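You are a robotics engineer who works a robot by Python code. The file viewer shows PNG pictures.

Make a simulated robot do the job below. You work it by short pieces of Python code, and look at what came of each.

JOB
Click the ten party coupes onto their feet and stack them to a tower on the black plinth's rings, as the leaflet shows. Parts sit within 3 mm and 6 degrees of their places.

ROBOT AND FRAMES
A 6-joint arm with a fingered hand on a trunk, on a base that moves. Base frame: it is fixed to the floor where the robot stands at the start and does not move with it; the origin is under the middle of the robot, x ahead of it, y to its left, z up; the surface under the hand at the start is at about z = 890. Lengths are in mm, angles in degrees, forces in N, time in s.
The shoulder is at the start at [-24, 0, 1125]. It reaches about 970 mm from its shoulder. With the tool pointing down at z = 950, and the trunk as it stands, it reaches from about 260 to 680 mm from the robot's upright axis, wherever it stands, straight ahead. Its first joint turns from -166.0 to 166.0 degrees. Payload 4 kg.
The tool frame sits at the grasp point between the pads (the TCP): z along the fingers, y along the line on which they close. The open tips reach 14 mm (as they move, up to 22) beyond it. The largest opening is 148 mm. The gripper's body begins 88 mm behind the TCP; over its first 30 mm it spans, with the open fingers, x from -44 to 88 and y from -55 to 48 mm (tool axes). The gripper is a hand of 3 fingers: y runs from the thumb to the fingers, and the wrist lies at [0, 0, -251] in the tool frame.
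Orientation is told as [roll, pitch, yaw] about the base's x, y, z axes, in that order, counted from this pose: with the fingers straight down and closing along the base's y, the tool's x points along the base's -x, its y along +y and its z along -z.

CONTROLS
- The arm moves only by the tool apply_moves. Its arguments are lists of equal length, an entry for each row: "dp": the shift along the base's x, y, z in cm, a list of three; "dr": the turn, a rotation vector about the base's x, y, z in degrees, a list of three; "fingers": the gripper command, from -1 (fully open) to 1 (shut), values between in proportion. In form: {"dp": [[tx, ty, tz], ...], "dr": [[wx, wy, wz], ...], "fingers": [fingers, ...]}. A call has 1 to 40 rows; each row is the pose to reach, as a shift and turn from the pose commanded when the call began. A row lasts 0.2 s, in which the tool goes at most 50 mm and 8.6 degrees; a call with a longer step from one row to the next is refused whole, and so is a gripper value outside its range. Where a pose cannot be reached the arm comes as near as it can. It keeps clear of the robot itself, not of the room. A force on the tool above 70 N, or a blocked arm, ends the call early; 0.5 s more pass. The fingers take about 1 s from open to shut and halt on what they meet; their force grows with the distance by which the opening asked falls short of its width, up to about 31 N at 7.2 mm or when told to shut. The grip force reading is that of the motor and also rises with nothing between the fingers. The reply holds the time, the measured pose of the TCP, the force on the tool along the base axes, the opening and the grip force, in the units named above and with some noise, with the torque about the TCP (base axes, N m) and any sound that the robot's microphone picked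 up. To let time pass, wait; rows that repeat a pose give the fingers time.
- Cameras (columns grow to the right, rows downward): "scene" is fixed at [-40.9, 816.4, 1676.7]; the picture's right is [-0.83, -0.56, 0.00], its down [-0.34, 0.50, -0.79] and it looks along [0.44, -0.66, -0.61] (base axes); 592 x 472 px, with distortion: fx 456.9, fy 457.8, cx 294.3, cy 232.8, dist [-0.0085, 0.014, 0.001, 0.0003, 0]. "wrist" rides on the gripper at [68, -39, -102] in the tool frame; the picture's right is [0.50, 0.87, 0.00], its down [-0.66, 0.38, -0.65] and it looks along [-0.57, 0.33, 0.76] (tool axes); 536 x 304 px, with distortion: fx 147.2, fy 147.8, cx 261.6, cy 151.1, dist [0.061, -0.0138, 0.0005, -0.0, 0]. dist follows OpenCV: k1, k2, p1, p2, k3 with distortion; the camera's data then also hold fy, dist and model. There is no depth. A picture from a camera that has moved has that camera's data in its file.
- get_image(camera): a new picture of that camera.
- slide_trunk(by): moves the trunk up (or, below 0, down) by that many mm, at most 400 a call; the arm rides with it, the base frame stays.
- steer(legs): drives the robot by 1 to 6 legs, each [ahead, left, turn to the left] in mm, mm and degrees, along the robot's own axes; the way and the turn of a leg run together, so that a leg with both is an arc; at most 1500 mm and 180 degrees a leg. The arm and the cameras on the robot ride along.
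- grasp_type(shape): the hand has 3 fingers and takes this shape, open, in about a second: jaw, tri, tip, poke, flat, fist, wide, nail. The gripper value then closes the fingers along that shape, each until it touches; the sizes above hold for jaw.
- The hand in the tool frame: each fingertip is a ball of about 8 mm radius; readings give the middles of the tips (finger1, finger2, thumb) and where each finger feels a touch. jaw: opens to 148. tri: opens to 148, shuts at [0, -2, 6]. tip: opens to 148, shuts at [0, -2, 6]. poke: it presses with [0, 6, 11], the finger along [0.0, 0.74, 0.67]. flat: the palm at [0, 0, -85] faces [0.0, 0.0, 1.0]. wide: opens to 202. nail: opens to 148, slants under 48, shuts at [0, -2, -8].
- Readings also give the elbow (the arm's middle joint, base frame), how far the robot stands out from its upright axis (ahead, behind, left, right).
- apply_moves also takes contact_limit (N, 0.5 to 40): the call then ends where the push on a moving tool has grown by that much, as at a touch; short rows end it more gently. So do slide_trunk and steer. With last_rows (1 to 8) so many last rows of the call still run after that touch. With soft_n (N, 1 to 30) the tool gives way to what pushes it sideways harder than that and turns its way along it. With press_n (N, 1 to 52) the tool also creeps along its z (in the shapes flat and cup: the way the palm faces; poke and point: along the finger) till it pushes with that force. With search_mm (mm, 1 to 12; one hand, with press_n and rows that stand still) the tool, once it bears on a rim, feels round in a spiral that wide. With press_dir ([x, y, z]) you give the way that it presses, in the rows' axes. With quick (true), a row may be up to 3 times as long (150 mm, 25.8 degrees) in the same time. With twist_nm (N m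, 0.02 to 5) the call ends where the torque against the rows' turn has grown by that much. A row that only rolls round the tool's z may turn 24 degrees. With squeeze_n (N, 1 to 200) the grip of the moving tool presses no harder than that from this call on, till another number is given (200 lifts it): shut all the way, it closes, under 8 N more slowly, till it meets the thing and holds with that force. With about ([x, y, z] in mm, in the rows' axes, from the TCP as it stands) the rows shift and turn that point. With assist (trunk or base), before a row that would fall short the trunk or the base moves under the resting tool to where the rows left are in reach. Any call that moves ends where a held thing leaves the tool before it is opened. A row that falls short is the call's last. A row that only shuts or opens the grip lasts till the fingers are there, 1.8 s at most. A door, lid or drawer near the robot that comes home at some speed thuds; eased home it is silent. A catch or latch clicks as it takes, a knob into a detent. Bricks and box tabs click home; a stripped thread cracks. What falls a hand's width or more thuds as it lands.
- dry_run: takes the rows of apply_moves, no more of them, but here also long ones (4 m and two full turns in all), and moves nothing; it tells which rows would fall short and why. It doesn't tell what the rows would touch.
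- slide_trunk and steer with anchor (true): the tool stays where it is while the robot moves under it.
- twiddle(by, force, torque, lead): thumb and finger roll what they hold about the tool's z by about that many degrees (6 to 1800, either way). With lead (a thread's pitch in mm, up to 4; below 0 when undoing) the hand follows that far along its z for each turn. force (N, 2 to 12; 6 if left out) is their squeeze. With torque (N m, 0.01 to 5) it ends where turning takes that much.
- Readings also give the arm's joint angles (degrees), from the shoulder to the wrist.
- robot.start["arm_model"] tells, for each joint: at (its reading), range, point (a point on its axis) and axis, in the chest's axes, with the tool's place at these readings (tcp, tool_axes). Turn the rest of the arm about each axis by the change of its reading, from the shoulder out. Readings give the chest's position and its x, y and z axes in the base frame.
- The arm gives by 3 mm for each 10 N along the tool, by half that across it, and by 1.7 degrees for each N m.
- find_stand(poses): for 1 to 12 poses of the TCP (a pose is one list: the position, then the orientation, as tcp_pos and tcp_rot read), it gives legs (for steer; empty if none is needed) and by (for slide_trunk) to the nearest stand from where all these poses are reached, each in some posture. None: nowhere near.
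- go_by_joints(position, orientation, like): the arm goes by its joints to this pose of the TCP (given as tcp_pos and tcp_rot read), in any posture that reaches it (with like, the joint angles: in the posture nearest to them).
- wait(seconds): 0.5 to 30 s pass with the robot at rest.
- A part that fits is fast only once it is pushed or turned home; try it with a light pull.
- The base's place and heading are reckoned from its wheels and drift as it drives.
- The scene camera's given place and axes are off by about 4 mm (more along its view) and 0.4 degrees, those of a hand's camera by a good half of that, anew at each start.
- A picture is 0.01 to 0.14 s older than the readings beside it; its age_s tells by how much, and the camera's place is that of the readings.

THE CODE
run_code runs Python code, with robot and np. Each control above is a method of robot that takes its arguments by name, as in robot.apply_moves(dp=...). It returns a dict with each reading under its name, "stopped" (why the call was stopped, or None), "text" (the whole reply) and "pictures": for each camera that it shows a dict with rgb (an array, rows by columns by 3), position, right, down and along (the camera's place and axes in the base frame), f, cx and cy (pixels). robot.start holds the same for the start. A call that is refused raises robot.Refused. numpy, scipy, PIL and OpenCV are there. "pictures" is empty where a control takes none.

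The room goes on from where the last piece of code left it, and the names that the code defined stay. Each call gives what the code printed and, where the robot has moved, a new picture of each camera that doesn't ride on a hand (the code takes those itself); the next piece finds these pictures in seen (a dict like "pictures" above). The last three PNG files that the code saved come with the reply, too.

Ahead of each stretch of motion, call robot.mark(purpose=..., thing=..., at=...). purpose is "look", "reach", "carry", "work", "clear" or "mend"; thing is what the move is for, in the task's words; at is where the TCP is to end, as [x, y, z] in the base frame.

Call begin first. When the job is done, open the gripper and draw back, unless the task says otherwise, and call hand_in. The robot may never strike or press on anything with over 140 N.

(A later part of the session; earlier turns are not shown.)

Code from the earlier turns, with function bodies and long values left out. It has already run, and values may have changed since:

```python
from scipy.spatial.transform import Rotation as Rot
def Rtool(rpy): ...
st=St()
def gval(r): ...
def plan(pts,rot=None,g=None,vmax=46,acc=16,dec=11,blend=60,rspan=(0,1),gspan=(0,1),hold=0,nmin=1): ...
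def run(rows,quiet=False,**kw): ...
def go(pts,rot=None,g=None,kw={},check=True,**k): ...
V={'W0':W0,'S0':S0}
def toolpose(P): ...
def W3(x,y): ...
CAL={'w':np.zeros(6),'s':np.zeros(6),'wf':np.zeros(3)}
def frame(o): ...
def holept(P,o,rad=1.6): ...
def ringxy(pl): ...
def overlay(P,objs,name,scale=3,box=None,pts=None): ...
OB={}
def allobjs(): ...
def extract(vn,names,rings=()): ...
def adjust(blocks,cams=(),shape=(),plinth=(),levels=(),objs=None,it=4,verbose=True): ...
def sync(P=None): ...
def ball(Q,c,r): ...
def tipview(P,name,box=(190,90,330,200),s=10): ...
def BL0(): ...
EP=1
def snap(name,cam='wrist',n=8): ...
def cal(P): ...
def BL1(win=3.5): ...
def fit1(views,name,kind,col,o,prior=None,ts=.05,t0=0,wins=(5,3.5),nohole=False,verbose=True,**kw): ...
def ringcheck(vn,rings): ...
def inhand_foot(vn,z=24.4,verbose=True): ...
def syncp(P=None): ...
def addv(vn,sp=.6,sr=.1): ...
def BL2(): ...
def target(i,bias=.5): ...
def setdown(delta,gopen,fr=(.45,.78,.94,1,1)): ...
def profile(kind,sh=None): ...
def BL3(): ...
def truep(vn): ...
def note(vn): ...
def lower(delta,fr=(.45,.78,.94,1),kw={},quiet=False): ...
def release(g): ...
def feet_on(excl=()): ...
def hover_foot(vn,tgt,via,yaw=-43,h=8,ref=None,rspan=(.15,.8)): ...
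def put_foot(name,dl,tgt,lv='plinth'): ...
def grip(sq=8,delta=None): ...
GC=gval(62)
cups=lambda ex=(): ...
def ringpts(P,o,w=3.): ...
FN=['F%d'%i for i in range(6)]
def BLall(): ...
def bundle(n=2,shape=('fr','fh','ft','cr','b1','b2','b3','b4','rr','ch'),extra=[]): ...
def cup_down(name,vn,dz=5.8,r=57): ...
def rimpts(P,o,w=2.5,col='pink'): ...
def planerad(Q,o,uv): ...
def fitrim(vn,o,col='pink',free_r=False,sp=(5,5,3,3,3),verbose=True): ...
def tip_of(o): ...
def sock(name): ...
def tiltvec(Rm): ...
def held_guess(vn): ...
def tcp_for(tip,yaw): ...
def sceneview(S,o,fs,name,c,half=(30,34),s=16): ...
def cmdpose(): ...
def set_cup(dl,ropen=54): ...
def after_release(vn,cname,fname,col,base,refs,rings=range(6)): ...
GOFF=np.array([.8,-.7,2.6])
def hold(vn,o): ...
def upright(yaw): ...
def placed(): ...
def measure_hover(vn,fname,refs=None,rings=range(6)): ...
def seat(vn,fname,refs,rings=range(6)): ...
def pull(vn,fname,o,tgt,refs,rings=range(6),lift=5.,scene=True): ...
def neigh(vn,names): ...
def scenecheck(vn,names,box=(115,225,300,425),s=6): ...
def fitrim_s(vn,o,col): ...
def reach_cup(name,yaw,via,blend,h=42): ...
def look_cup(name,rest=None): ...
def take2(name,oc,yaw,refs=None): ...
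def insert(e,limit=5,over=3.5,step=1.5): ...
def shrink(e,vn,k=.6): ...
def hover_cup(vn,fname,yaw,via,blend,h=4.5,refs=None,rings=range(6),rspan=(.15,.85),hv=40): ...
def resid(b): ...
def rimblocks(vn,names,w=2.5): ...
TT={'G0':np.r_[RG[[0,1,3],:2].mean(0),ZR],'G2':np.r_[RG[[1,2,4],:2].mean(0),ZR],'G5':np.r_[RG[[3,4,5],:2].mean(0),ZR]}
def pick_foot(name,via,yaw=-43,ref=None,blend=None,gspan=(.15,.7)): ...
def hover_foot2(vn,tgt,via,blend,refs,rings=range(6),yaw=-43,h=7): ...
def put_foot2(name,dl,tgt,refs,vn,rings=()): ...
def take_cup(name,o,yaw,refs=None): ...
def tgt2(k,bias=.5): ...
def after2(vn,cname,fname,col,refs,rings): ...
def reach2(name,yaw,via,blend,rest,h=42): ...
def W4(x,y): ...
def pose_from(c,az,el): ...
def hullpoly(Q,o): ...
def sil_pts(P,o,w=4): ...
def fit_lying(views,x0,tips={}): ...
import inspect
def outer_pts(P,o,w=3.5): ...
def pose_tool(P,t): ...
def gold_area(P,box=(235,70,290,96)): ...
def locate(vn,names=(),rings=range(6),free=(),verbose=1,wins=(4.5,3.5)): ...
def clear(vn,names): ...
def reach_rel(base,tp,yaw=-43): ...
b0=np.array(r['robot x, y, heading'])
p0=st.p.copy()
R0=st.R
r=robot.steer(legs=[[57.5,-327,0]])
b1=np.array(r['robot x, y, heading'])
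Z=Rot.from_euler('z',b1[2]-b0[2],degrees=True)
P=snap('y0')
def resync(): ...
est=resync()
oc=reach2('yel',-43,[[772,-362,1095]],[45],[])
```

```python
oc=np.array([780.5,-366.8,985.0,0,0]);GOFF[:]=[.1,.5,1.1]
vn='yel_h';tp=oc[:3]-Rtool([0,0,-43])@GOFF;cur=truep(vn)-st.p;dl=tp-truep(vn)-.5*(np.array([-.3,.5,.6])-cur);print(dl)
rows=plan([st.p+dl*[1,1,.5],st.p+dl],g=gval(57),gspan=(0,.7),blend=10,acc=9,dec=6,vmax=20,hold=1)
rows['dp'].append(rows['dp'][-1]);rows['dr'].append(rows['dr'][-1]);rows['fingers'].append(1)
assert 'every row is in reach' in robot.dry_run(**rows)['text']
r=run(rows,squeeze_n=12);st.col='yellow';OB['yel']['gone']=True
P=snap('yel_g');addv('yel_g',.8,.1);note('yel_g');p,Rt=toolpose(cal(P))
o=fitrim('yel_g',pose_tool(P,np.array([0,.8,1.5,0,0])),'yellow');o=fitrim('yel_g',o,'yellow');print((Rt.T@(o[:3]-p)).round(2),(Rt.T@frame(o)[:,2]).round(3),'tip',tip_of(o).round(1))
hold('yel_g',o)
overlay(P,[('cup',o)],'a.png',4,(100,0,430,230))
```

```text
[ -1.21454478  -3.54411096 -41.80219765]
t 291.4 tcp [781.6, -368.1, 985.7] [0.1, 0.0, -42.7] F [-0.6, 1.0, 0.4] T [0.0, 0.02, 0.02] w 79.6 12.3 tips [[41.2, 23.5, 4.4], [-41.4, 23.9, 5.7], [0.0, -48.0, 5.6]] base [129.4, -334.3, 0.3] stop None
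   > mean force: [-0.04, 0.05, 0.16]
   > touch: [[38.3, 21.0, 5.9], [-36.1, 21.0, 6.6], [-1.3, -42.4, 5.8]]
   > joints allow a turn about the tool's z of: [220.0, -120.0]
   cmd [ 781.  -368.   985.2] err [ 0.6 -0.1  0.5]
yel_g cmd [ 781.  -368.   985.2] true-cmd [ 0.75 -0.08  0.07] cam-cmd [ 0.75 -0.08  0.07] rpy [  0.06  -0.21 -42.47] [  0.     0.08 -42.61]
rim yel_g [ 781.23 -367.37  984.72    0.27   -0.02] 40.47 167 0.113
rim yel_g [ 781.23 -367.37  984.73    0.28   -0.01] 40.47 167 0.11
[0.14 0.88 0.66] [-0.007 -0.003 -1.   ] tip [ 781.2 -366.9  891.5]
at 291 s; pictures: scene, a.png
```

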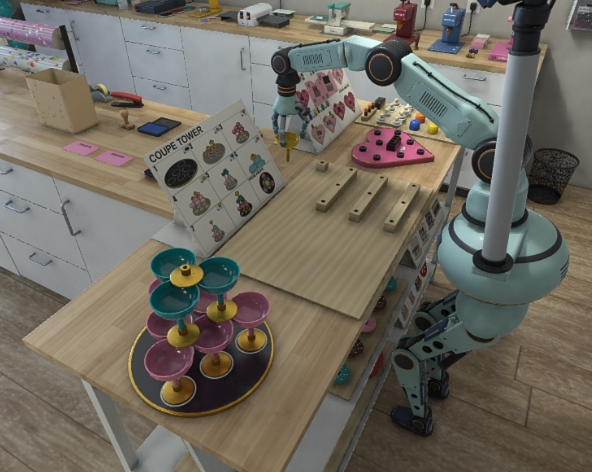

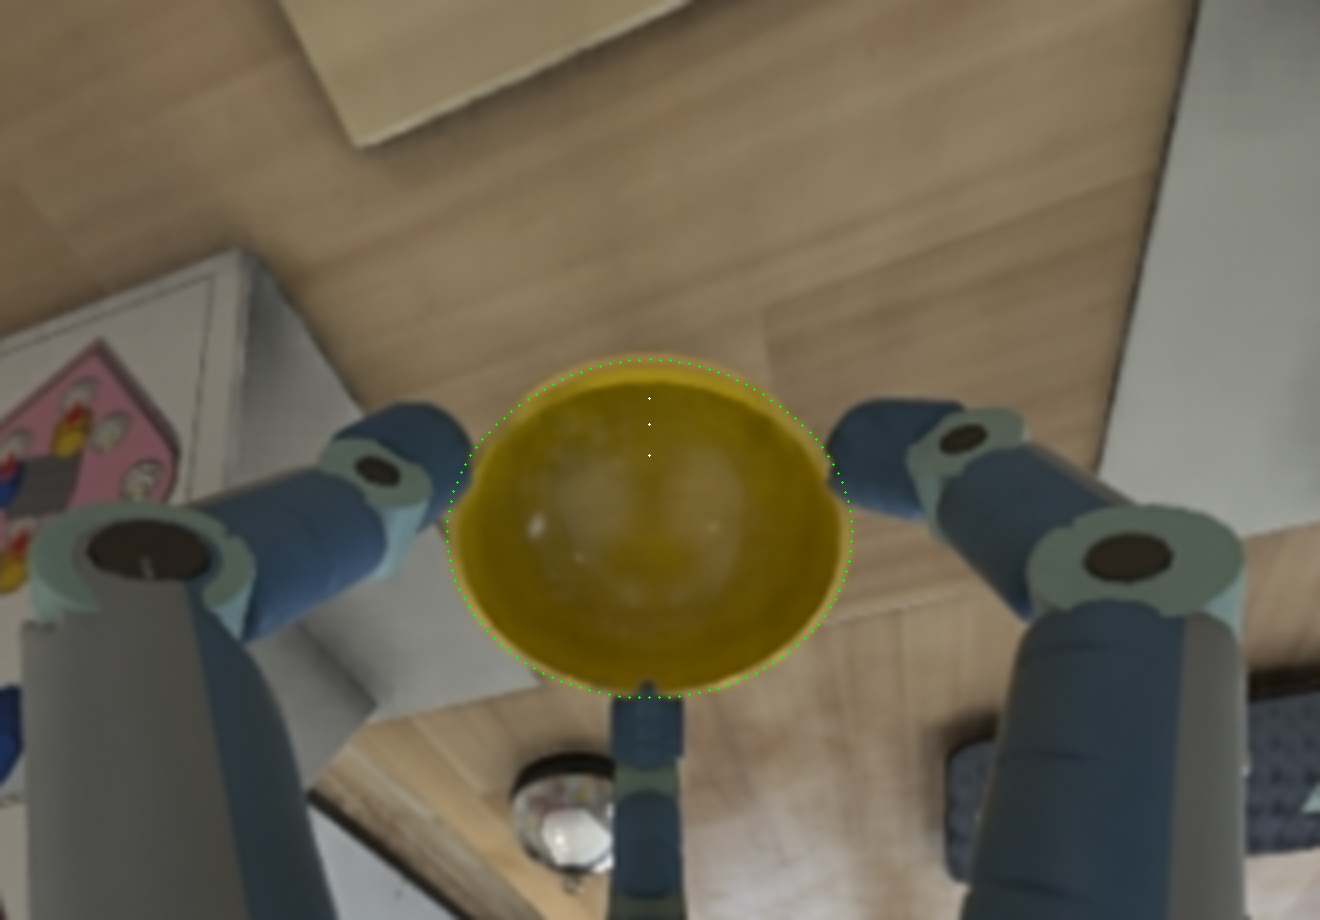

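```python
robot.mark(purpose='carry',thing='yellow coupe',at=[466,411,1230])
r=go([st.p+[-2,0,62],[640,-330,1165],[529,-64,1262]],rot=-42.7,blend=[28,90],acc=10,dec=11,vmax=42)
assert not r['stopped'] and r['gripper_force']>9
r=robot.steer(legs=[[-62,384,0]]);print(r['text']);st.last=r
st.p=resync();st.R=Rot.from_euler('z',r['tcp_rot'][2],degrees=True)
refs=['H','T0','T2','T5','C2','C4','C5','C1']
P=snap('y1');addv('y1',5,.4);P['occ']=[OB[k]['o'] for k in FN]
overlay(P,[(OB[k]['kind'],OB[k]['o']) for k in refs],'a.png',4,(100,0,430,230))
```

```text
t 295.2 tcp [528.3, -63.5, 1263.4] [0.1, -0.1, -42.7] F [1.3, -0.2, -0.7] T [-0.02, -0.02, 0.01] w 78.6 12.2 tips [[41.0, 22.8, 5.8], [-41.2, 23.3, 6.4], [-0.2, -46.8, 6.5]] base [129.4, -334.3, 0.3] stop None
   > touch: [[37.2, 19.8, 5.0], [-36.6, 21.0, 5.4], [-0.3, -41.9, 6.4]]
   > joints allow a turn about the tool's z of: [180.0, -160.0]
   cmd [ 529.  -64. 1262.] err [-0.7  0.5  1.4]
time_s: 299.4
tcp_pos: [461.9, 317.2, 1262.1]
tcp_rot: [0.0, 0.0, -42.5]
contact_force: [-1.3, 0.2, -0.1]
wrist_torque: [-0.02, 0.03, 0.03]
grip_width: 78.5
gripper_force: 11.9
shape: jaw
fingertips: [[41.0, 22.8, 5.8], [-40.1, 23.9, 5.9], [-0.2, -46.8, 6.5]]
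touch: [[37.4, 20.2, 6.1], [-36.3, 22.1, 6.2], [-0.4, -42.2, 5.7]]
joint angles: [-35.8, 13.1, 0.0, 69.0, -4.4, 91.6, -11.6]
elbow: [182.8, 116.5, 1463.6]
trunk travel left (down, up): [-275.0, 42.0]
robot x, y, heading: [62.8, 46.8, 0.7]
stands out: [481.0, 278.0, 351.0, 260.0]
chest position: [8.0, 45.4, 1129.5]
chest axes: [[0.9912, 0.0085, -0.1322], [-0.0086, 1.0, -0.0002], [0.1322, 0.0014, 0.9912]]
dry [ 462.86  317.53 1263.07] read [461.9, 317.2, 1262.1] model [ 529.  -64. 1262.]
at 299 s; pictures: scene, a.png
```

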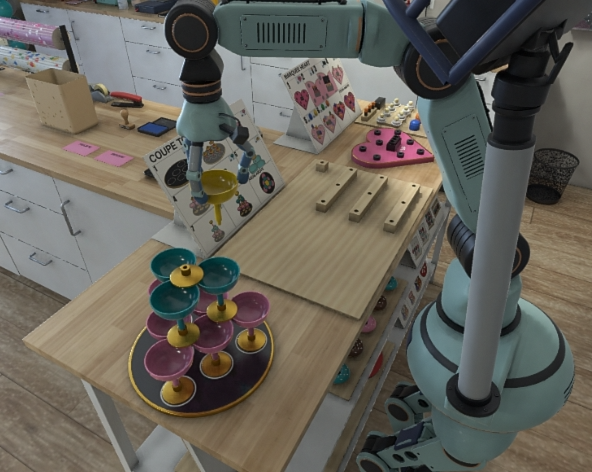

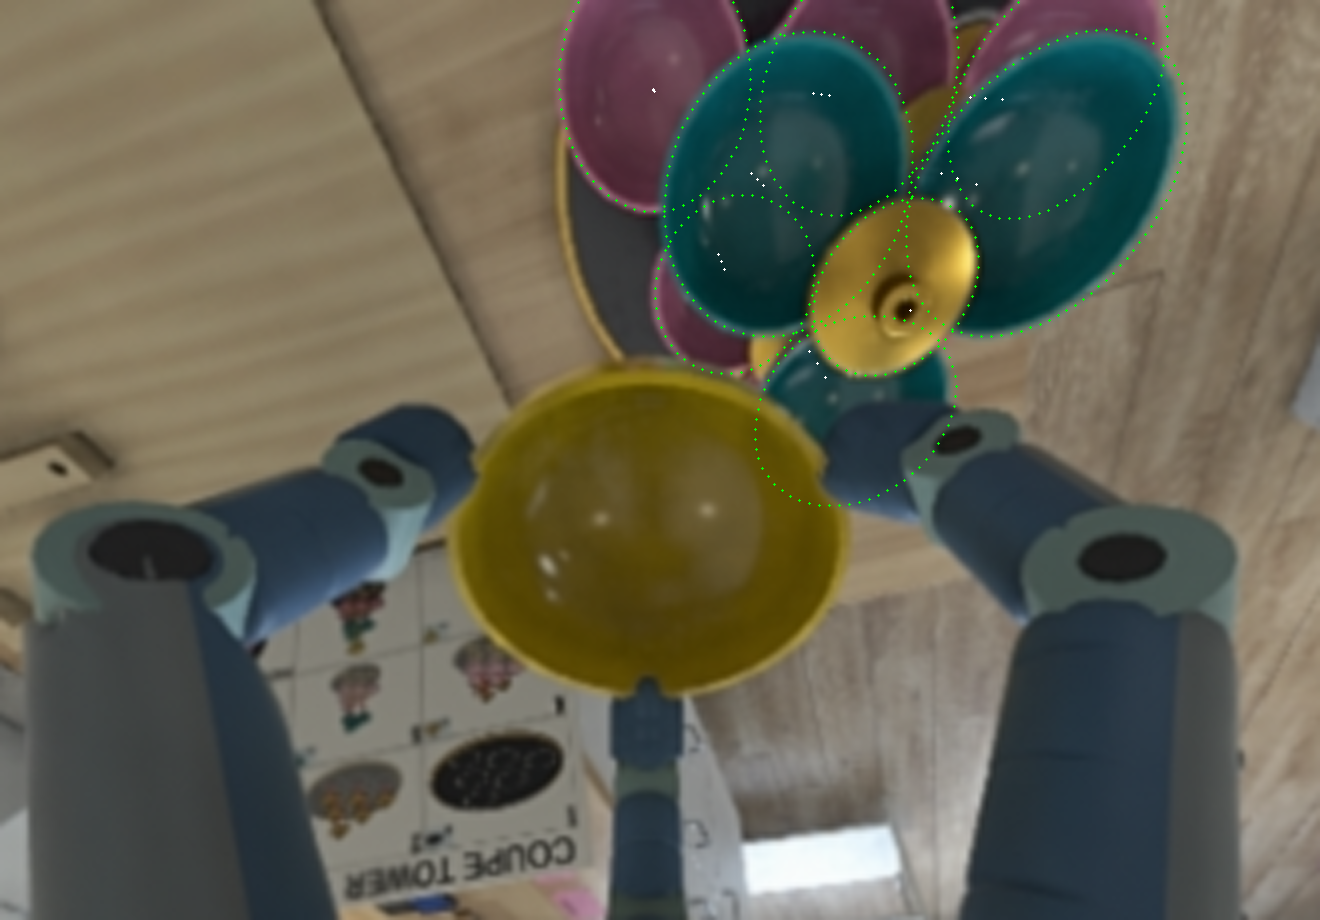

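```python
locate('y1',refs[1:],rings=(),verbose=1);note('y1')
f=fit1(['y1'],'tmp','foot','gold',OB['H']['o'],prior=(3,3,.2),ts=.1);OB.pop('tmp');print('H',f,OB['H']['o'])
P=V['y1'];p,Rt=toolpose(cal(P))
o=fitrim('y1',held_guess('y1'),'yellow');o=fitrim('y1',o,'yellow');print((Rt.T@(o[:3]-p)).round(2),(Rt.T@frame(o)[:,2]).round(4),st.hp,st.hz)
overlay(P,[('cup',o)]+[(OB[k]['kind'],OB[k]['o']) for k in refs],'a.png',4,(100,0,430,230))
S=snap('Sy1','scene',14);sceneview(S,o,[],'b.png',o[:3]-[0,0,45],half=(34,38),s=14)
```

```text
v_y1 [ 1.48  1.   -1.14  0.06  0.03 -0.19] [0.34 0.39 0.31 0.08 0.07 0.05]
[('T0', 'ri', 34, 0.14), ('T2', 'ri', 147, 0.11), ('T5', 'ri', 134, 0.12), ('C2', 'ri', 71, 0.17), ('C4', 'ri', 15, 0.21), ('C5', 'ri', 19, 0.11)]
y1 cmd [ 462.9  317.5 1263.1] true-cmd [0.19 0.26 0.81] cam-cmd [-0.14 -1.18 -0.71] rpy [ -0.06  -0.17 -42.2 ] [ -0.     0.12 -42.5 ]
tmp [ 466.7   412.78 1109.07    0.03   -0.01] [0.13 0.13 0.19 0.1  0.1 ] [('y1', 's', 133, 0.22), ('y1', 'h', 2, 0.07)]
H [ 466.70489295  412.78288724 1109.0661971     0.02922322   -0.01268143] [ 466.86256073  412.79143421 1108.95713364   -0.270406     -0.14670427]
rim y1 [ 462.76  318.27 1263.18    0.07    0.32] 40.47 161 0.09
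rim y1 [ 462.76  318.27 1263.18    0.07    0.32] 40.47 161 0.09
[-0.27  0.91  0.7 ] [-0.008  0.002 -1.   ] [0.13611761 0.87732309 0.66251783] [-0.00680723 -0.0025726  -0.99997352]
at 299 s; pictures: a.png, b.png
```

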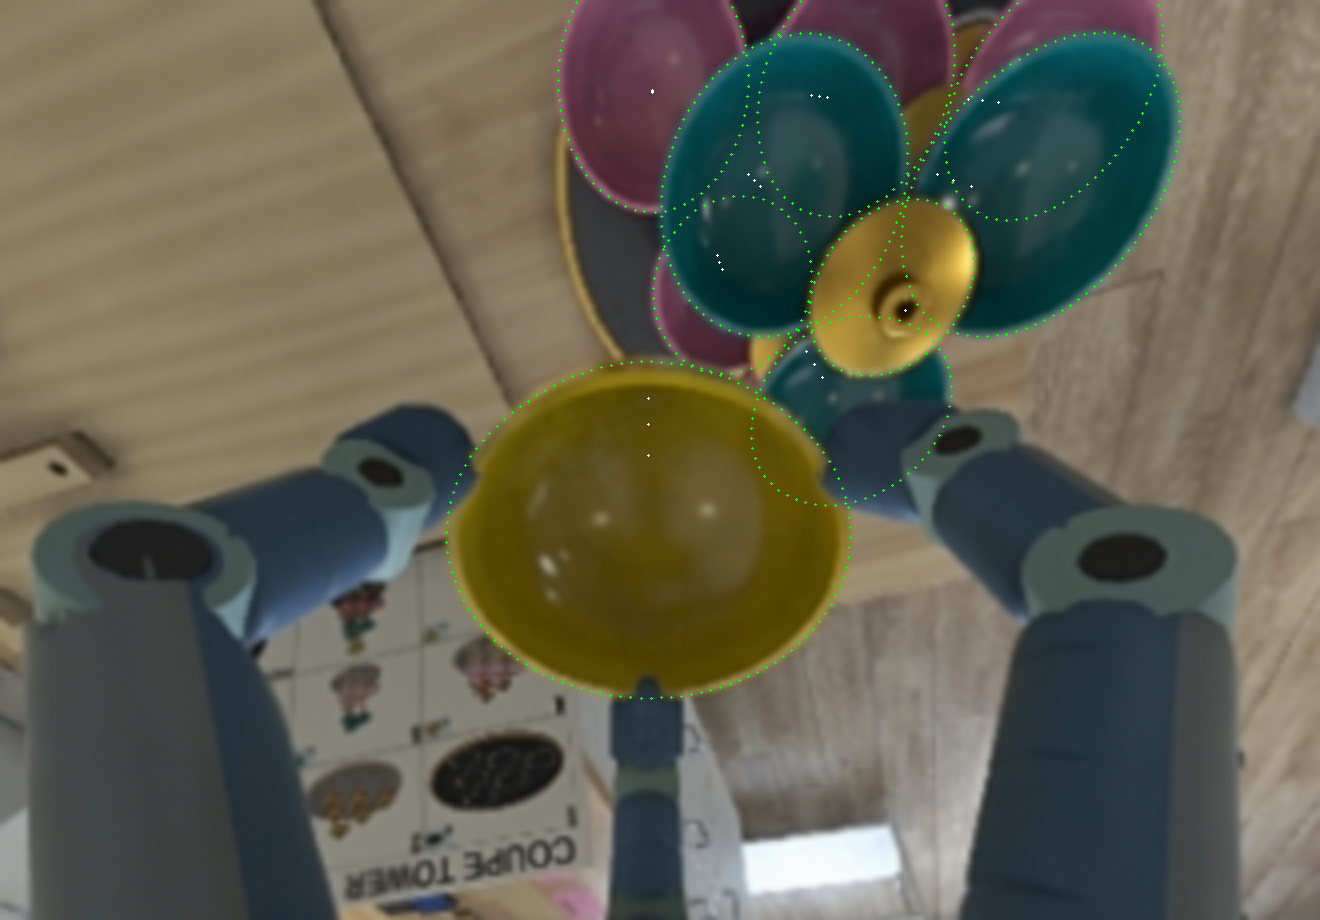

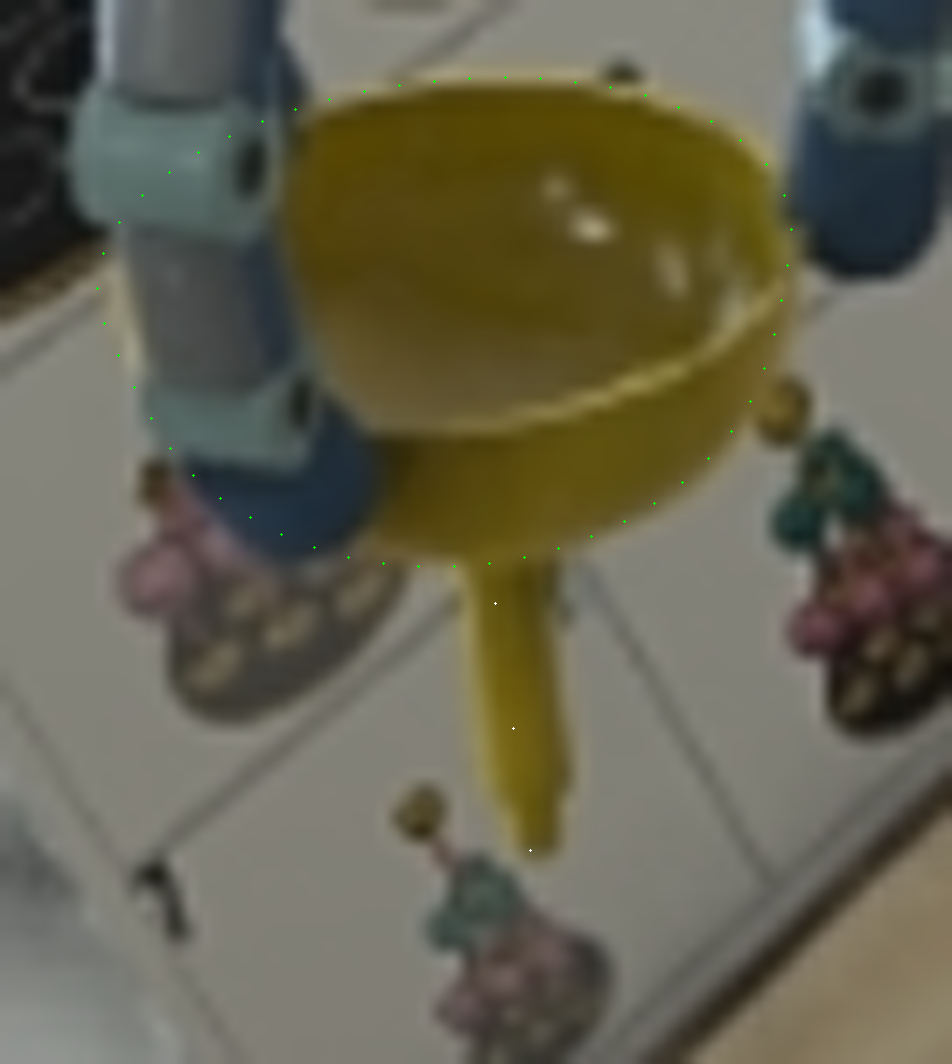

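```python
hold('y1',o);OB['H']['o']=np.array([466.78,412.78,1109.1,0,0]);MERR=np.array([.1,.3])
refs=['T0','T2','T5','C2','C4','C5','G2','G5']
addv('y2',1.5,.2)
e=hover_cup('y2','H',-42.5,[],[20],refs=refs,rings=(),hv=30)
f=fit1(['y2'],'tmp','foot','gold',OB['H']['o'],prior=(3,3,.2),ts=.1,nohole=True);OB.pop('tmp')
print(st.hp,st.hz)
```

```text
t 301.3 tcp [467.4, 412.1, 1228.3] [0.3, -0.3, -42.5] F [-0.4, 1.1, -0.3] T [0.01, -0.01, 0.01] w 78.6 12.2 tips [[41.0, 22.8, 5.8], [-40.5, 23.2, 5.6], [-0.2, -46.8, 6.5]] base [62.7, 46.9, 0.7] stop None
   > touch: [[37.7, 19.4, 5.8], [-36.6, 20.8, 5.4], [0.9, -42.3, 6.2]]
   > joints allow a turn about the tool's z of: [170.0, -160.0]
   cmd [ 467.   412.  1229.1] err [ 0.4  0.1 -0.8]
v_y2 [ 1.5   0.58 -0.12  0.11 -0.   -0.19] [0.27 0.21 0.21 0.05 0.05 0.05]
[('T2', 'ri', 134, 0.09), ('T5', 'ri', 130, 0.11), ('C2', 'ri', 62, 0.15), ('C4', 'ri', 55, 0.15), ('C5', 'ri', 89, 0.17)]
y2 cmd [ 467.   412.  1229.1] true-cmd [0.87 0.75 0.69] cam-cmd [ 0.2  -0.64  0.21] rpy [  0.21  -0.42 -42.19] [  0.31  -0.16 -42.47]
rim y2 [ 467.53  412.99 1228.95    0.09   -0.13] 40.47 158 0.084
tip-socket [0.95 0.36 5.06] [0.72 0.55 5.12]
tmp [ 466.36  413.15 1109.15    0.      0.  ] [0.12 0.12 0.2  0.1  0.1 ] [('y2', 's', 72, 0.17)]
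[-0.45990905  0.82345877  0.75567851] [-0.00679533  0.00092166 -0.99997649]
at 301 s; pictures: scene, a.png, b.png
```

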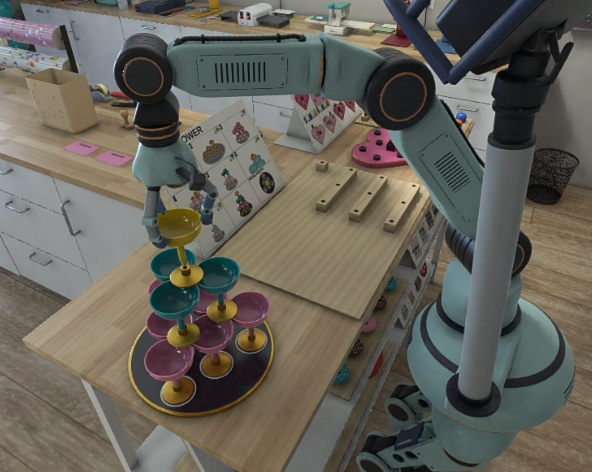

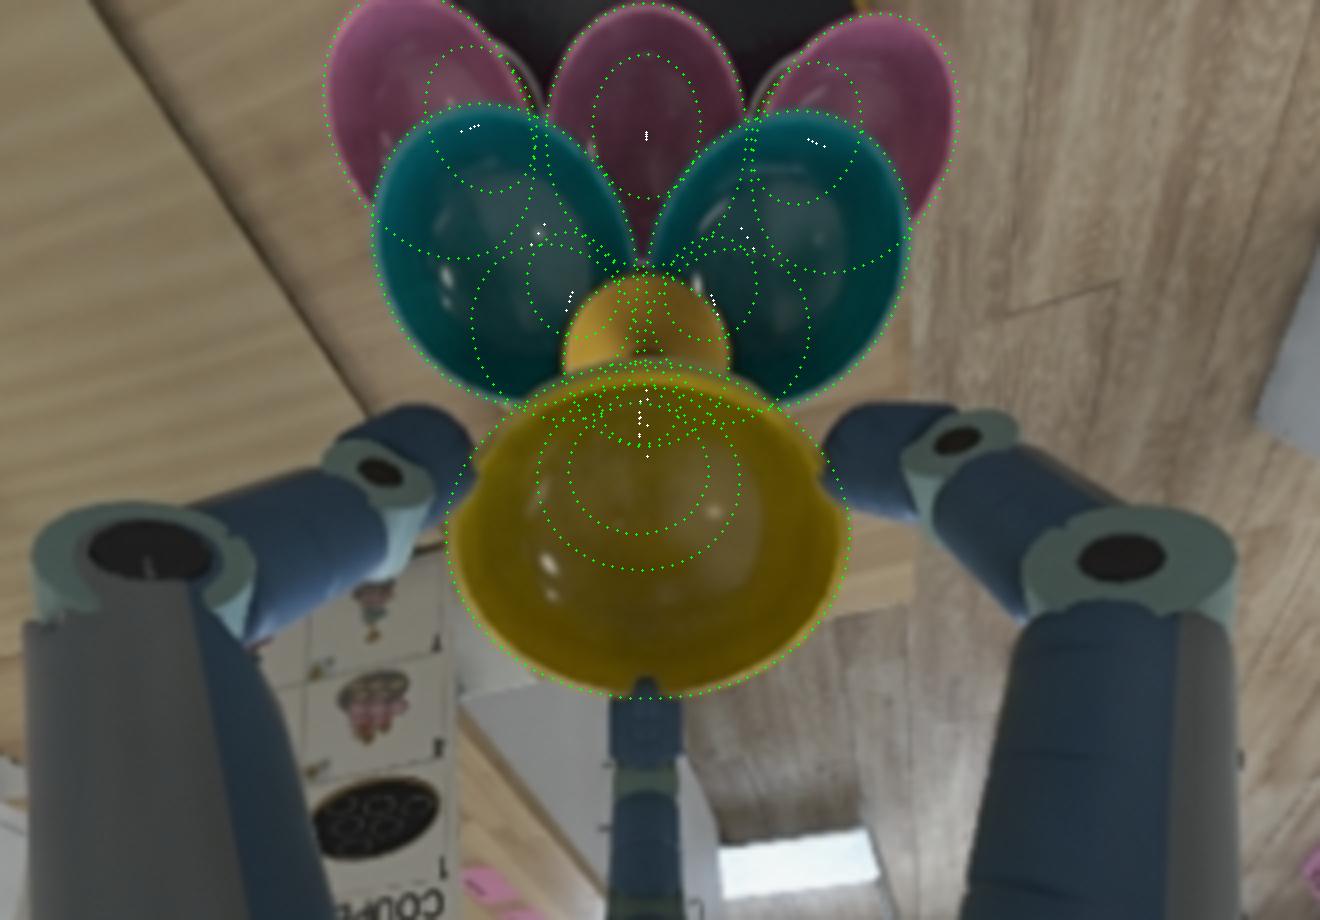

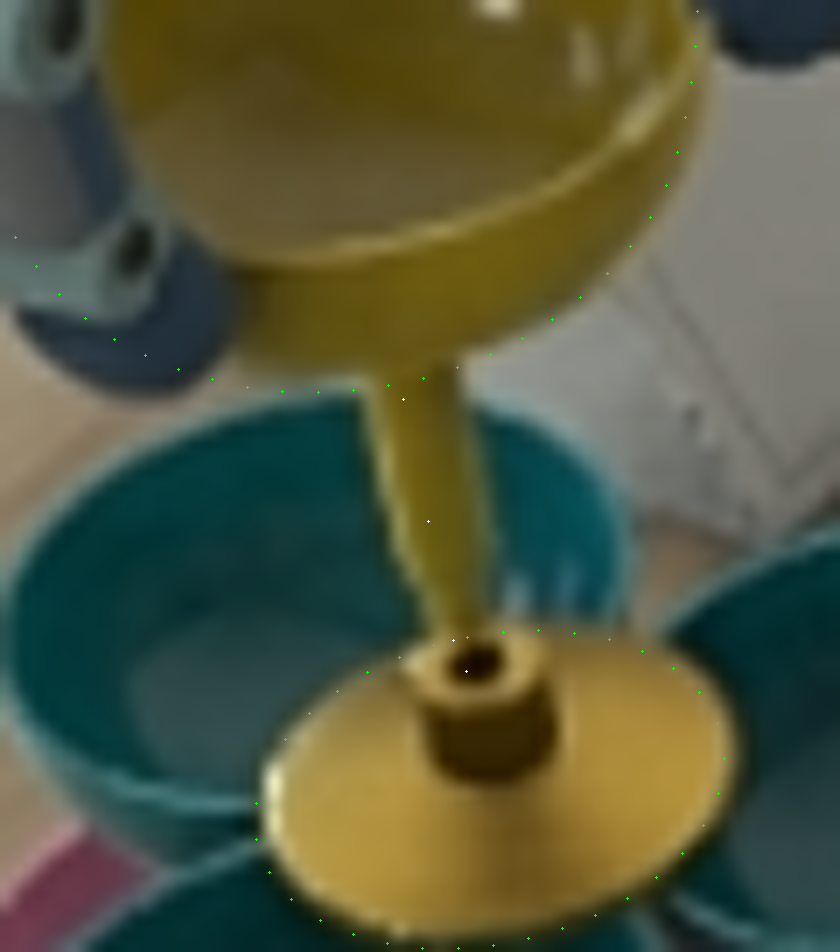

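```python
S0=V['Sy2']
r=insert(np.array([.95,.25,5.1]),limit=3.5,step=1.2,over=3)
print([l for l in r['text'].split('\n') if 'heard' in l or 'stopped' in l])
addv('y3',1.5,.2)
o,e=seat('y3','H',refs,())
neigh('y3',['T5','T2','C2','C4','C5'])
overlay(V['y3'],[('cup',o)]+[(OB[k]['kind'],OB[k]['o']) for k in ['T2','T5','C2','C4','C5','H']],'a.png',4,(100,0,430,230))
S=snap('Sy3','scene',12);sceneview(S,o,['H'],'b.png',sock('H')+[0,0,30],s=14)
```

```text
t 305.3 tcp [465.6, 411.9, 1212.2] [0.3, -0.2, -42.5] F [-0.3, 0.7, 0.9] T [0.02, -0.03, -0.03] w 78.5 12.1 tips [[40.6, 24.6, 6.4], [-40.5, 23.2, 5.6], [-0.2, -46.4, 6.3]] base [62.7, 46.9, 0.7] stop stopped in row 16: the force on the tool changed by as much as was asked; the commanded pose now lies on the row's line, as far along as the tool got
   > touch: [[37.1, 21.4, 5.7], [-36.5, 21.1, 6.4], [-0.4, -42.0, 5.1]]
   > joints allow a turn about the tool's z of: [170.0, -160.0]
   > heard: snap
   > stopped in row 16: the force on the tool changed by as much as was asked; the commanded pose now lies on the row's line, as far along as the tool got
   cmd [ 466.   411.8 1210.6] err [-0.4  0.1  1.6]
cmd z now 1212.7666666666667
['heard: snap', "stopped in row 16: the force on the tool changed by as much as was asked; the commanded pose now lies on the row's line, as far along as the tool got"]
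y3 cmd [ 466.   411.8 1212.8] true-cmd [-0.11  0.51  0.88] cam-cmd [-0.17 -0.57 -0.16] rpy [  0.22  -0.45 -42.23] [  0.28  -0.18 -42.49]
rim y3 [ 465.82  412.61 1212.89   -0.04   -0.15] 40.47 159 0.123
seat tip-socket [ -0.71  -0.23 -11.  ]
T5 moved [-0.    0.03  0.02]
T2 moved [ 0.02 -0.09 -0.06]
C2 moved [-0.12 -0.28 -0.11]
C4 moved [-0.03  0.15 -0.32]
C5 moved [ 0.11 -0.03 -0.12]
at 305 s; pictures: scene, a.png, b.png
```

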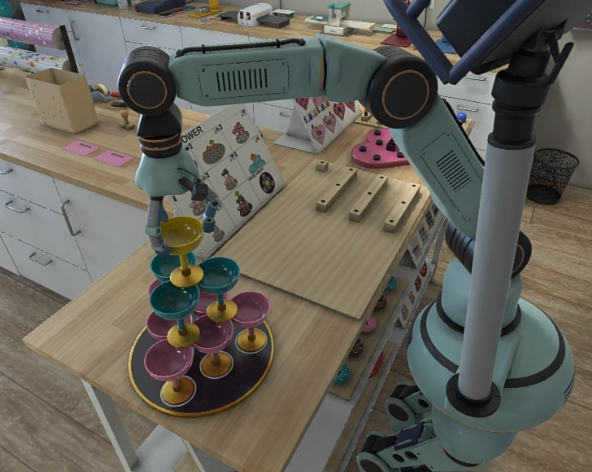

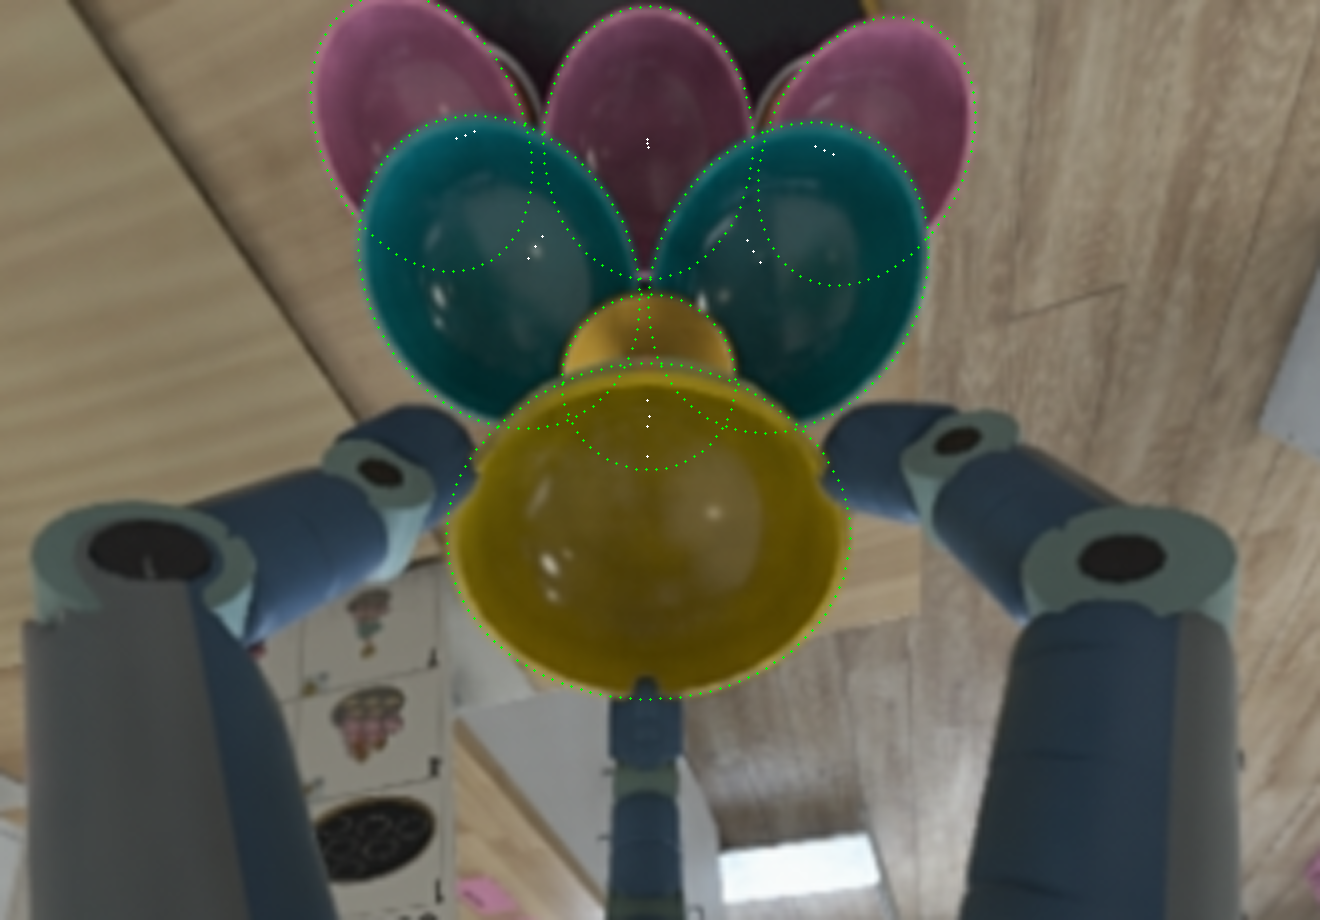

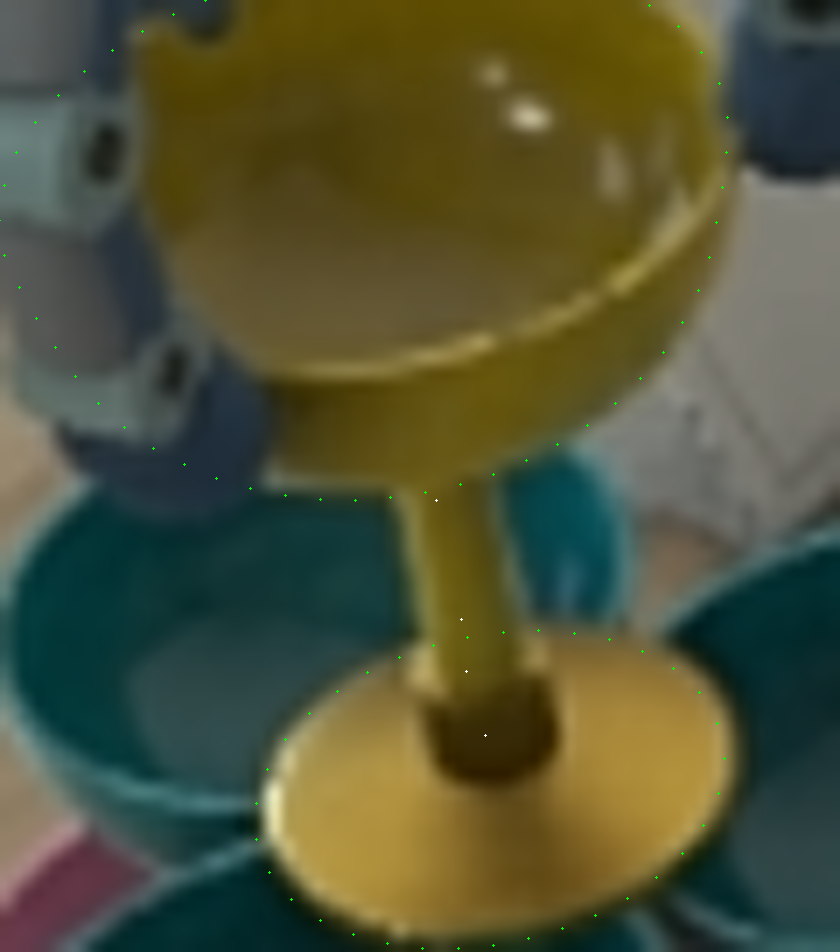

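```python
tg=np.array([465.7,411.0,1109.1]);addv('y4',1.5,.2)
dl,f,g=pull('y4','H',o,tg,refs,rings=(),lift=6.)
neigh('y4',['T5','T2']);print(dl)
fw=fit1(['y4'],'tmp','foot','gold',g,prior=(1,1,1),ts=.3,nohole=True);OB.pop('tmp')
```

```text
t 306.1 tcp [464.7, 410.2, 1218.9] [0.3, -0.2, -42.5] F [-1.2, -0.6, -0.8] T [-0.02, 0.02, -0.03] w 78.5 11.6 tips [[40.9, 23.5, 6.3], [-40.8, 23.7, 5.8], [-0.2, -46.4, 6.3]] base [62.7, 46.9, 0.7] stop None
   > touch: [[37.6, 21.4, 5.3], [-36.6, 21.1, 5.4], [-0.8, -41.8, 4.9]]
   > joints allow a turn about the tool's z of: [170.0, -160.0]
   cmd [ 465.7  410.2 1218.8] err [-1.  -0.   0.1]
y4 cmd [ 465.7  410.2 1218.8] true-cmd [-0.49  0.14  0.15] cam-cmd [-0.63 -1.04 -0.75] rpy [  0.22  -0.44 -42.18] [  0.34  -0.24 -42.43]
rim y4 [ 464.82  410.79 1218.     -0.14   -0.14] 40.47 162 0.112
tmp [ 464.78  410.94 1116.02   -0.07   -0.12] [0.13 0.12 0.27 0.26 0.27] [('y4', 's', 67, 0.18), ('Sy4', 's', 78, 0.3)]
foot-target [-0.92 -0.06  6.92] model [-0.63 -0.46  4.3 ]
T5 moved [ 0.02  0.16 -0.13]
T2 moved [-0.   -0.22 -0.28]
[ 0.62717898  0.45536249 -4.30433291]
tmp [ 465.26  411.07 1114.15   -0.01    0.02] [0.2  0.13 0.84 0.3  0.3 ] [('y4', 's', 68, 0.09)]
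at 306 s; pictures: scene, b.png, a.png
```

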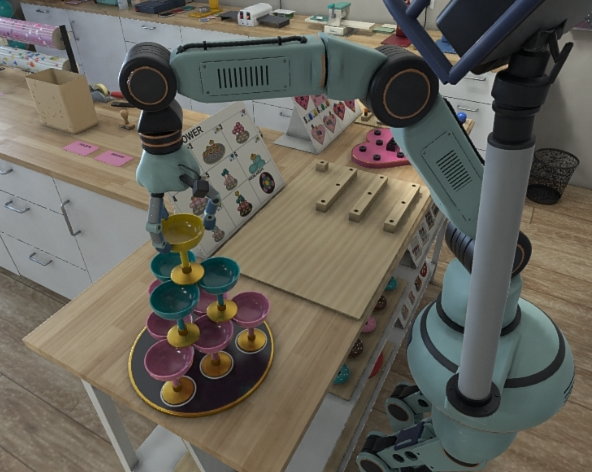

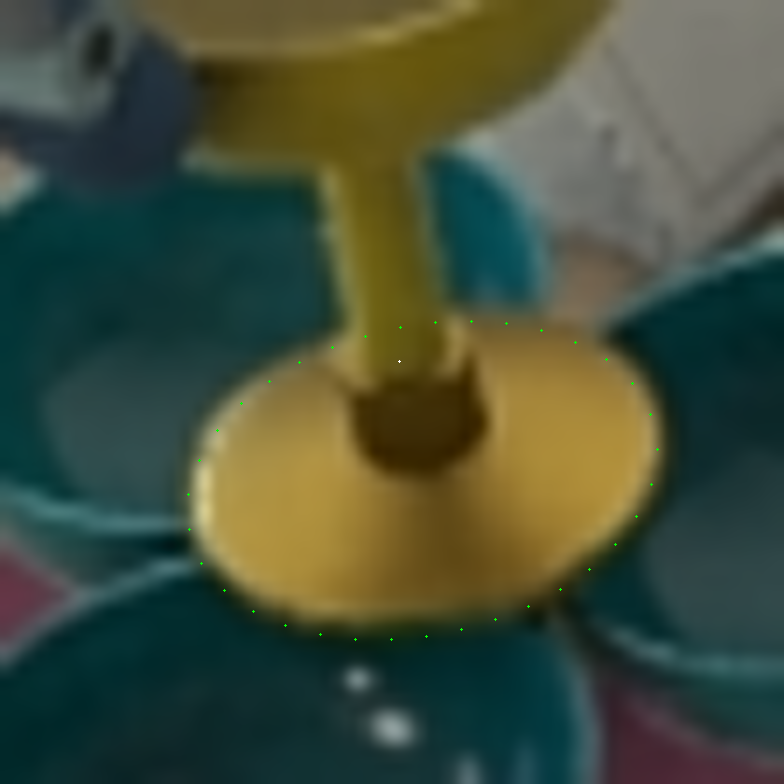

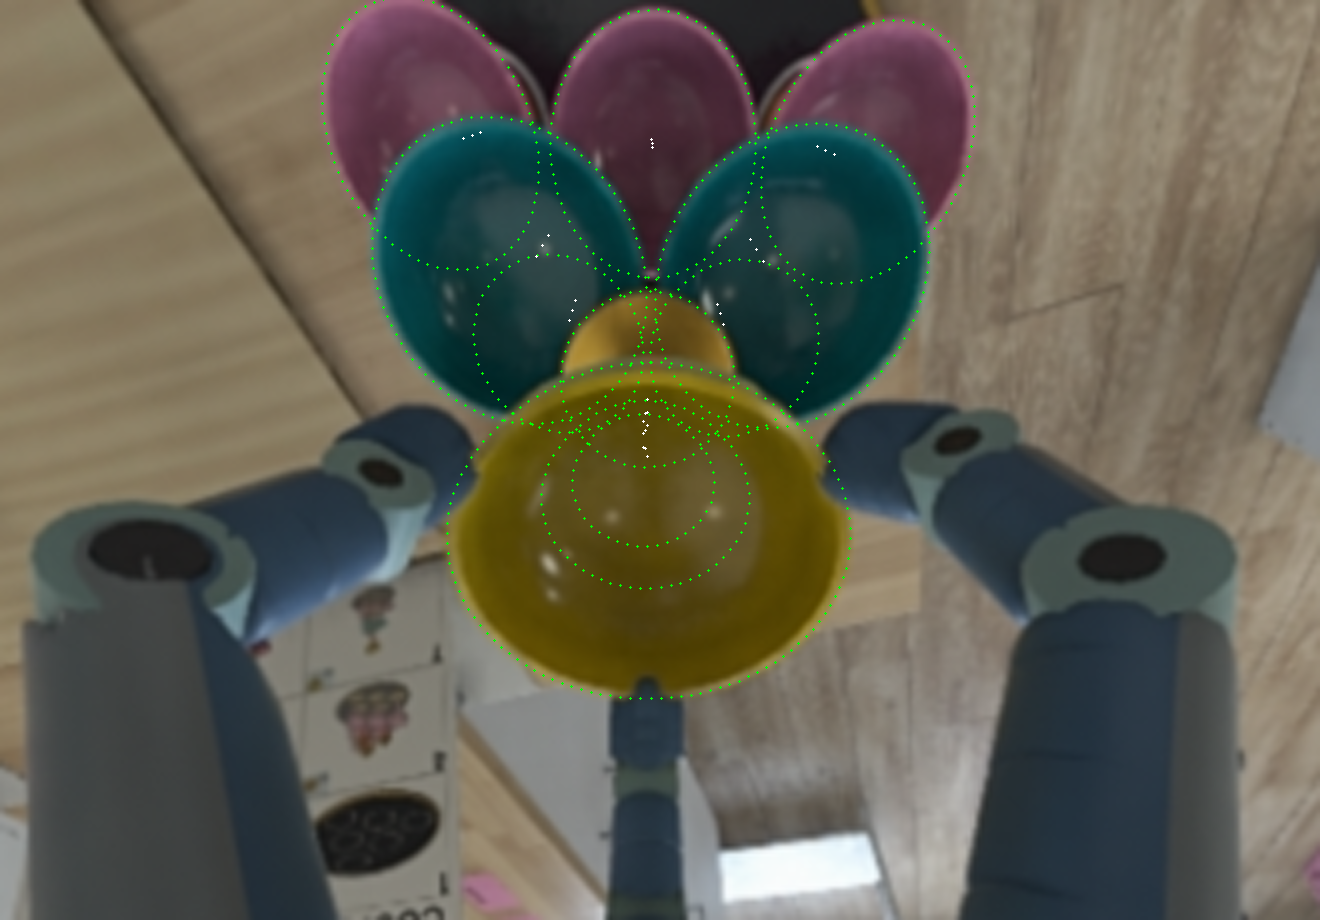

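```python
r=set_cup([.45,.0,-5.1],62)
addv('y5',1.5,.2)
P=snap('y5');P['occ']=[OB[k]['o'] for k in FN];locate('y5',refs,rings=(),verbose=0);note('y5')
t=TT['H'];o=fitrim('y5',np.r_[t[:2],1213,0,0],'yellow',sp=(5,5,1,.4,.4))
f=fit1(['y5'],'tmp','foot','gold',np.r_[t[:2],1109.1,0,0],prior=(4,4,.2),ts=.1,nohole=True);OB.pop('tmp')
print('rim err',(o[:3]-t).round(2),'foot err',(f[:3]-t).round(2))
c=(o[:2]+f[:2])/2;OB['Y']=dict(kind='cup',col='yellow',o=np.r_[c,o[2],0,0],ts=.3);OB['H']['o'][:2]=c
neigh('y5',['T5','T2','C2','C4','C5'])
overlay(P,[(OB[k]['kind'],OB[k]['o']) for k in ['Y','H','T2','T5','C2','C4','C5']],'a.png',4,(100,0,430,230))
```

```text
t 308.0 tcp [465.6, 410.2, 1212.7] [0.3, -0.2, -42.5] F [0.4, 0.1, 0.1] T [-0.04, 0.01, 0.04] w 106.3 0.1 tips [[54.2, 30.8, 5.2], [-54.0, 31.1, 6.3], [0.1, -61.4, 6.2]] base [62.7, 46.9, 0.7] stop None
   > joints allow a turn about the tool's z of: [170.0, -160.0]
   cmd [ 466.1  410.2 1213.7] err [-0.5 -0.  -1. ]
y5 cmd [ 466.1  410.2 1213.7] true-cmd [-0.89  0.55 -0.27] cam-cmd [-1.76 -0.79 -1.08] rpy [  0.19  -0.45 -42.22] [  0.25  -0.18 -42.44]
rim y5 [ 465.62  411.68 1213.03   -0.11    0.05] 40.47 180 0.111
tmp [ 465.88  411.72 1109.14    0.      0.  ] [0.11 0.12 0.2  0.1  0.1 ] [('y5', 's', 67, 0.1)]
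rim err [ -0.07   0.9  103.73] foot err [ 0.19  0.95 -0.16]
T5 moved [ 0.03  0.09 -0.07]
T2 moved [-0.02 -0.13 -0.12]
C2 moved [-0.02 -0.24 -0.12]
C4 moved [-0.03  0.12 -0.24]
C5 moved [ 0.21  0.04 -0.12]
at 308 s; pictures: scene, a.png
```

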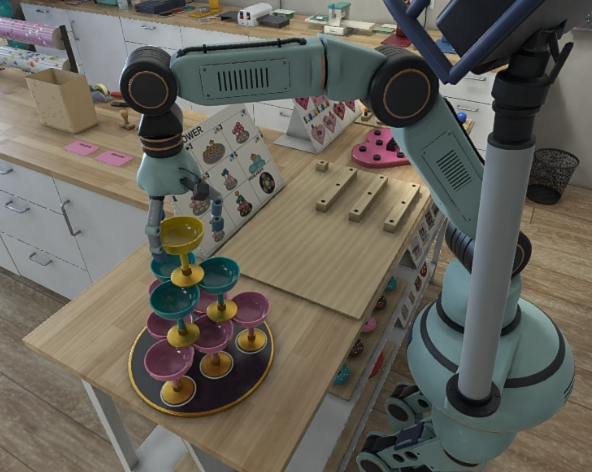

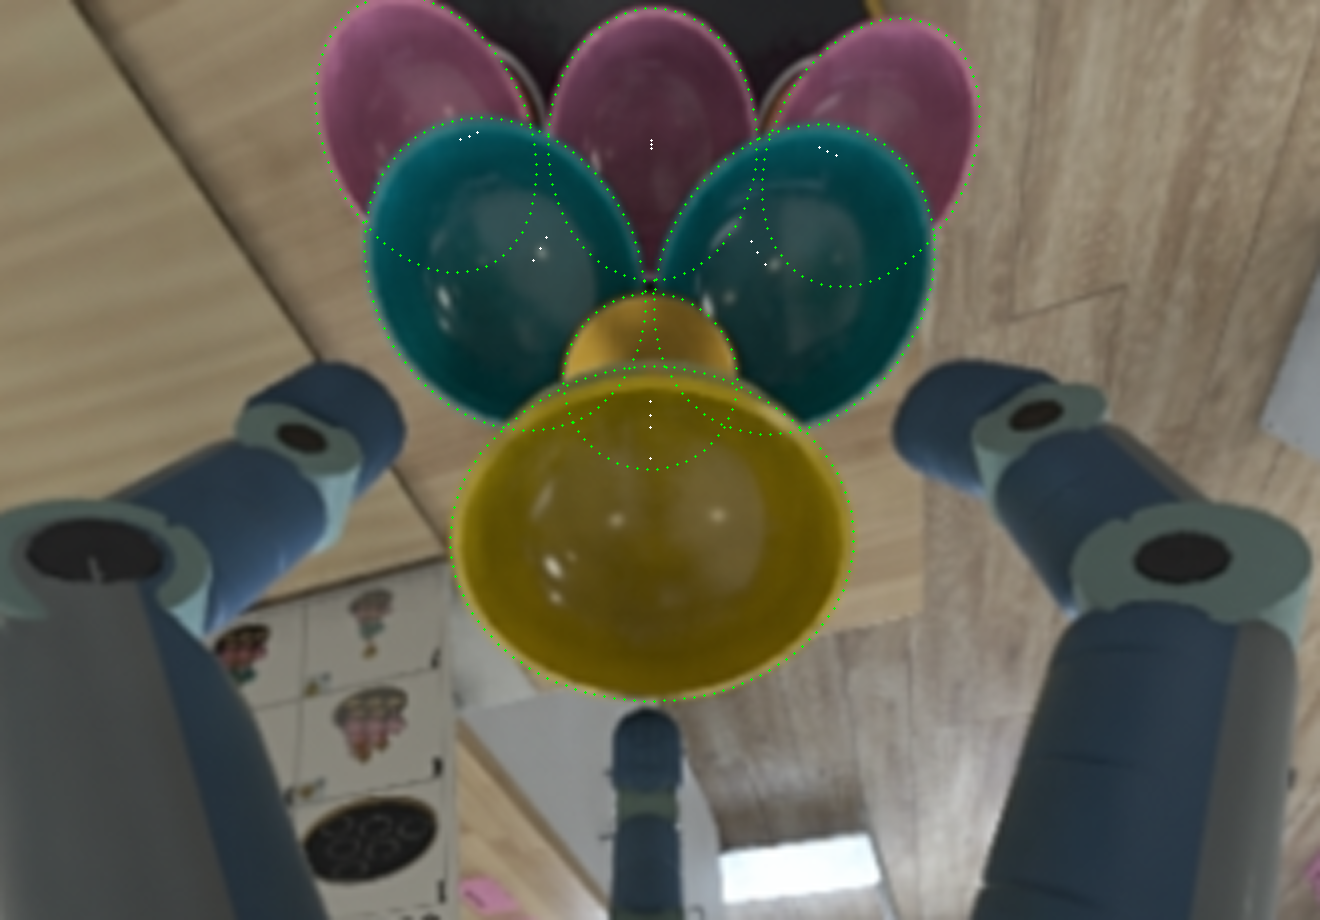

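```python
robot.mark(purpose='clear',thing='yellow coupe',at=[470,215,1255])
r=go([st.p+[0,0,52],[470,215,1255]],rot=-42.5,g=-1,gspan=(.15,.8),blend=[22],acc=11,dec=10)
P=snap('fin');addv('fin',1.5,.2);P['occ']=[OB[k]['o'] for k in FN]
locate('fin',['T0','T2','T5','C0','C1','C2','C4','F2','F1','F0'],rings=range(6),verbose=1);note('fin')
neigh('fin',['Y','T0','T2','T5','C0','C1','C2'])
alln=[k for k in OB if k[0] in 'CTFGHY' and k!='held']
overlay(P,[(OB[k]['kind'],OB[k]['o']) for k in ['Y','H','T0','T2','T5','C0','C1','C2','C4','G0','G2','F0','F1','F2']],'a.png',5,(260,0,520,170))
S=snap('Sfin','scene',16);overlay(S,[(OB[k]['kind'],OB[k]['o']) for k in ['Y','H','T0','T2','T5','G2','G5','C2','C4','C5','F2','F4','F5']],'b.png',6,(120,205,285,420))
```

```text
t 310.3 tcp [468.6, 215.4, 1253.8] [0.1, 0.3, -42.5] F [-0.1, -0.1, 0.4] T [0.03, 0.0, 0.0] w 148.2 0.1 tips [[71.5, 40.3, 6.5], [-70.8, 41.6, 5.9], [0.1, -83.1, 6.9]] base [62.7, 46.9, 0.7] stop None
   > joints allow a turn about the tool's z of: [190.0, -140.0]
   cmd [ 470.  215. 1255.] err [-1.4  0.4 -1.2]
v_fin [ 0.61  0.63 -1.54 -0.13 -0.11 -0.21] [0.35 0.34 0.31 0.05 0.05 0.07]
[('F1', 'si', 28, 0.07), ('F0', 'si', 16, 0.09), ('T0', 'ri', 58, 0.3), ('T2', 'ri', 79, 0.09), ('C1', 'ri', 81, 0.23), ('C2', 'ri', 54, 0.06)]
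fin cmd [ 470.  215. 1255.] true-cmd [-1.43  1.54  0.12] cam-cmd [-1.04  0.84 -1.46] rpy [  0.04  -0.31 -42.23] [  0.1    0.2  -42.47]
Y moved [-0.1  -0.01  0.03]
T0 moved [-1.66  1.04 -0.04]
T2 moved [ 0.   -0.06  0.  ]
T5 moved [ 0.54 -0.65 -0.01]
C0 moved [ 0.43  0.29 -0.03]
C1 moved [-0.01  0.45 -0.06]
C2 moved [-0.06 -0.06  0.  ]
at 310 s; pictures: scene, a.png, b.png
```

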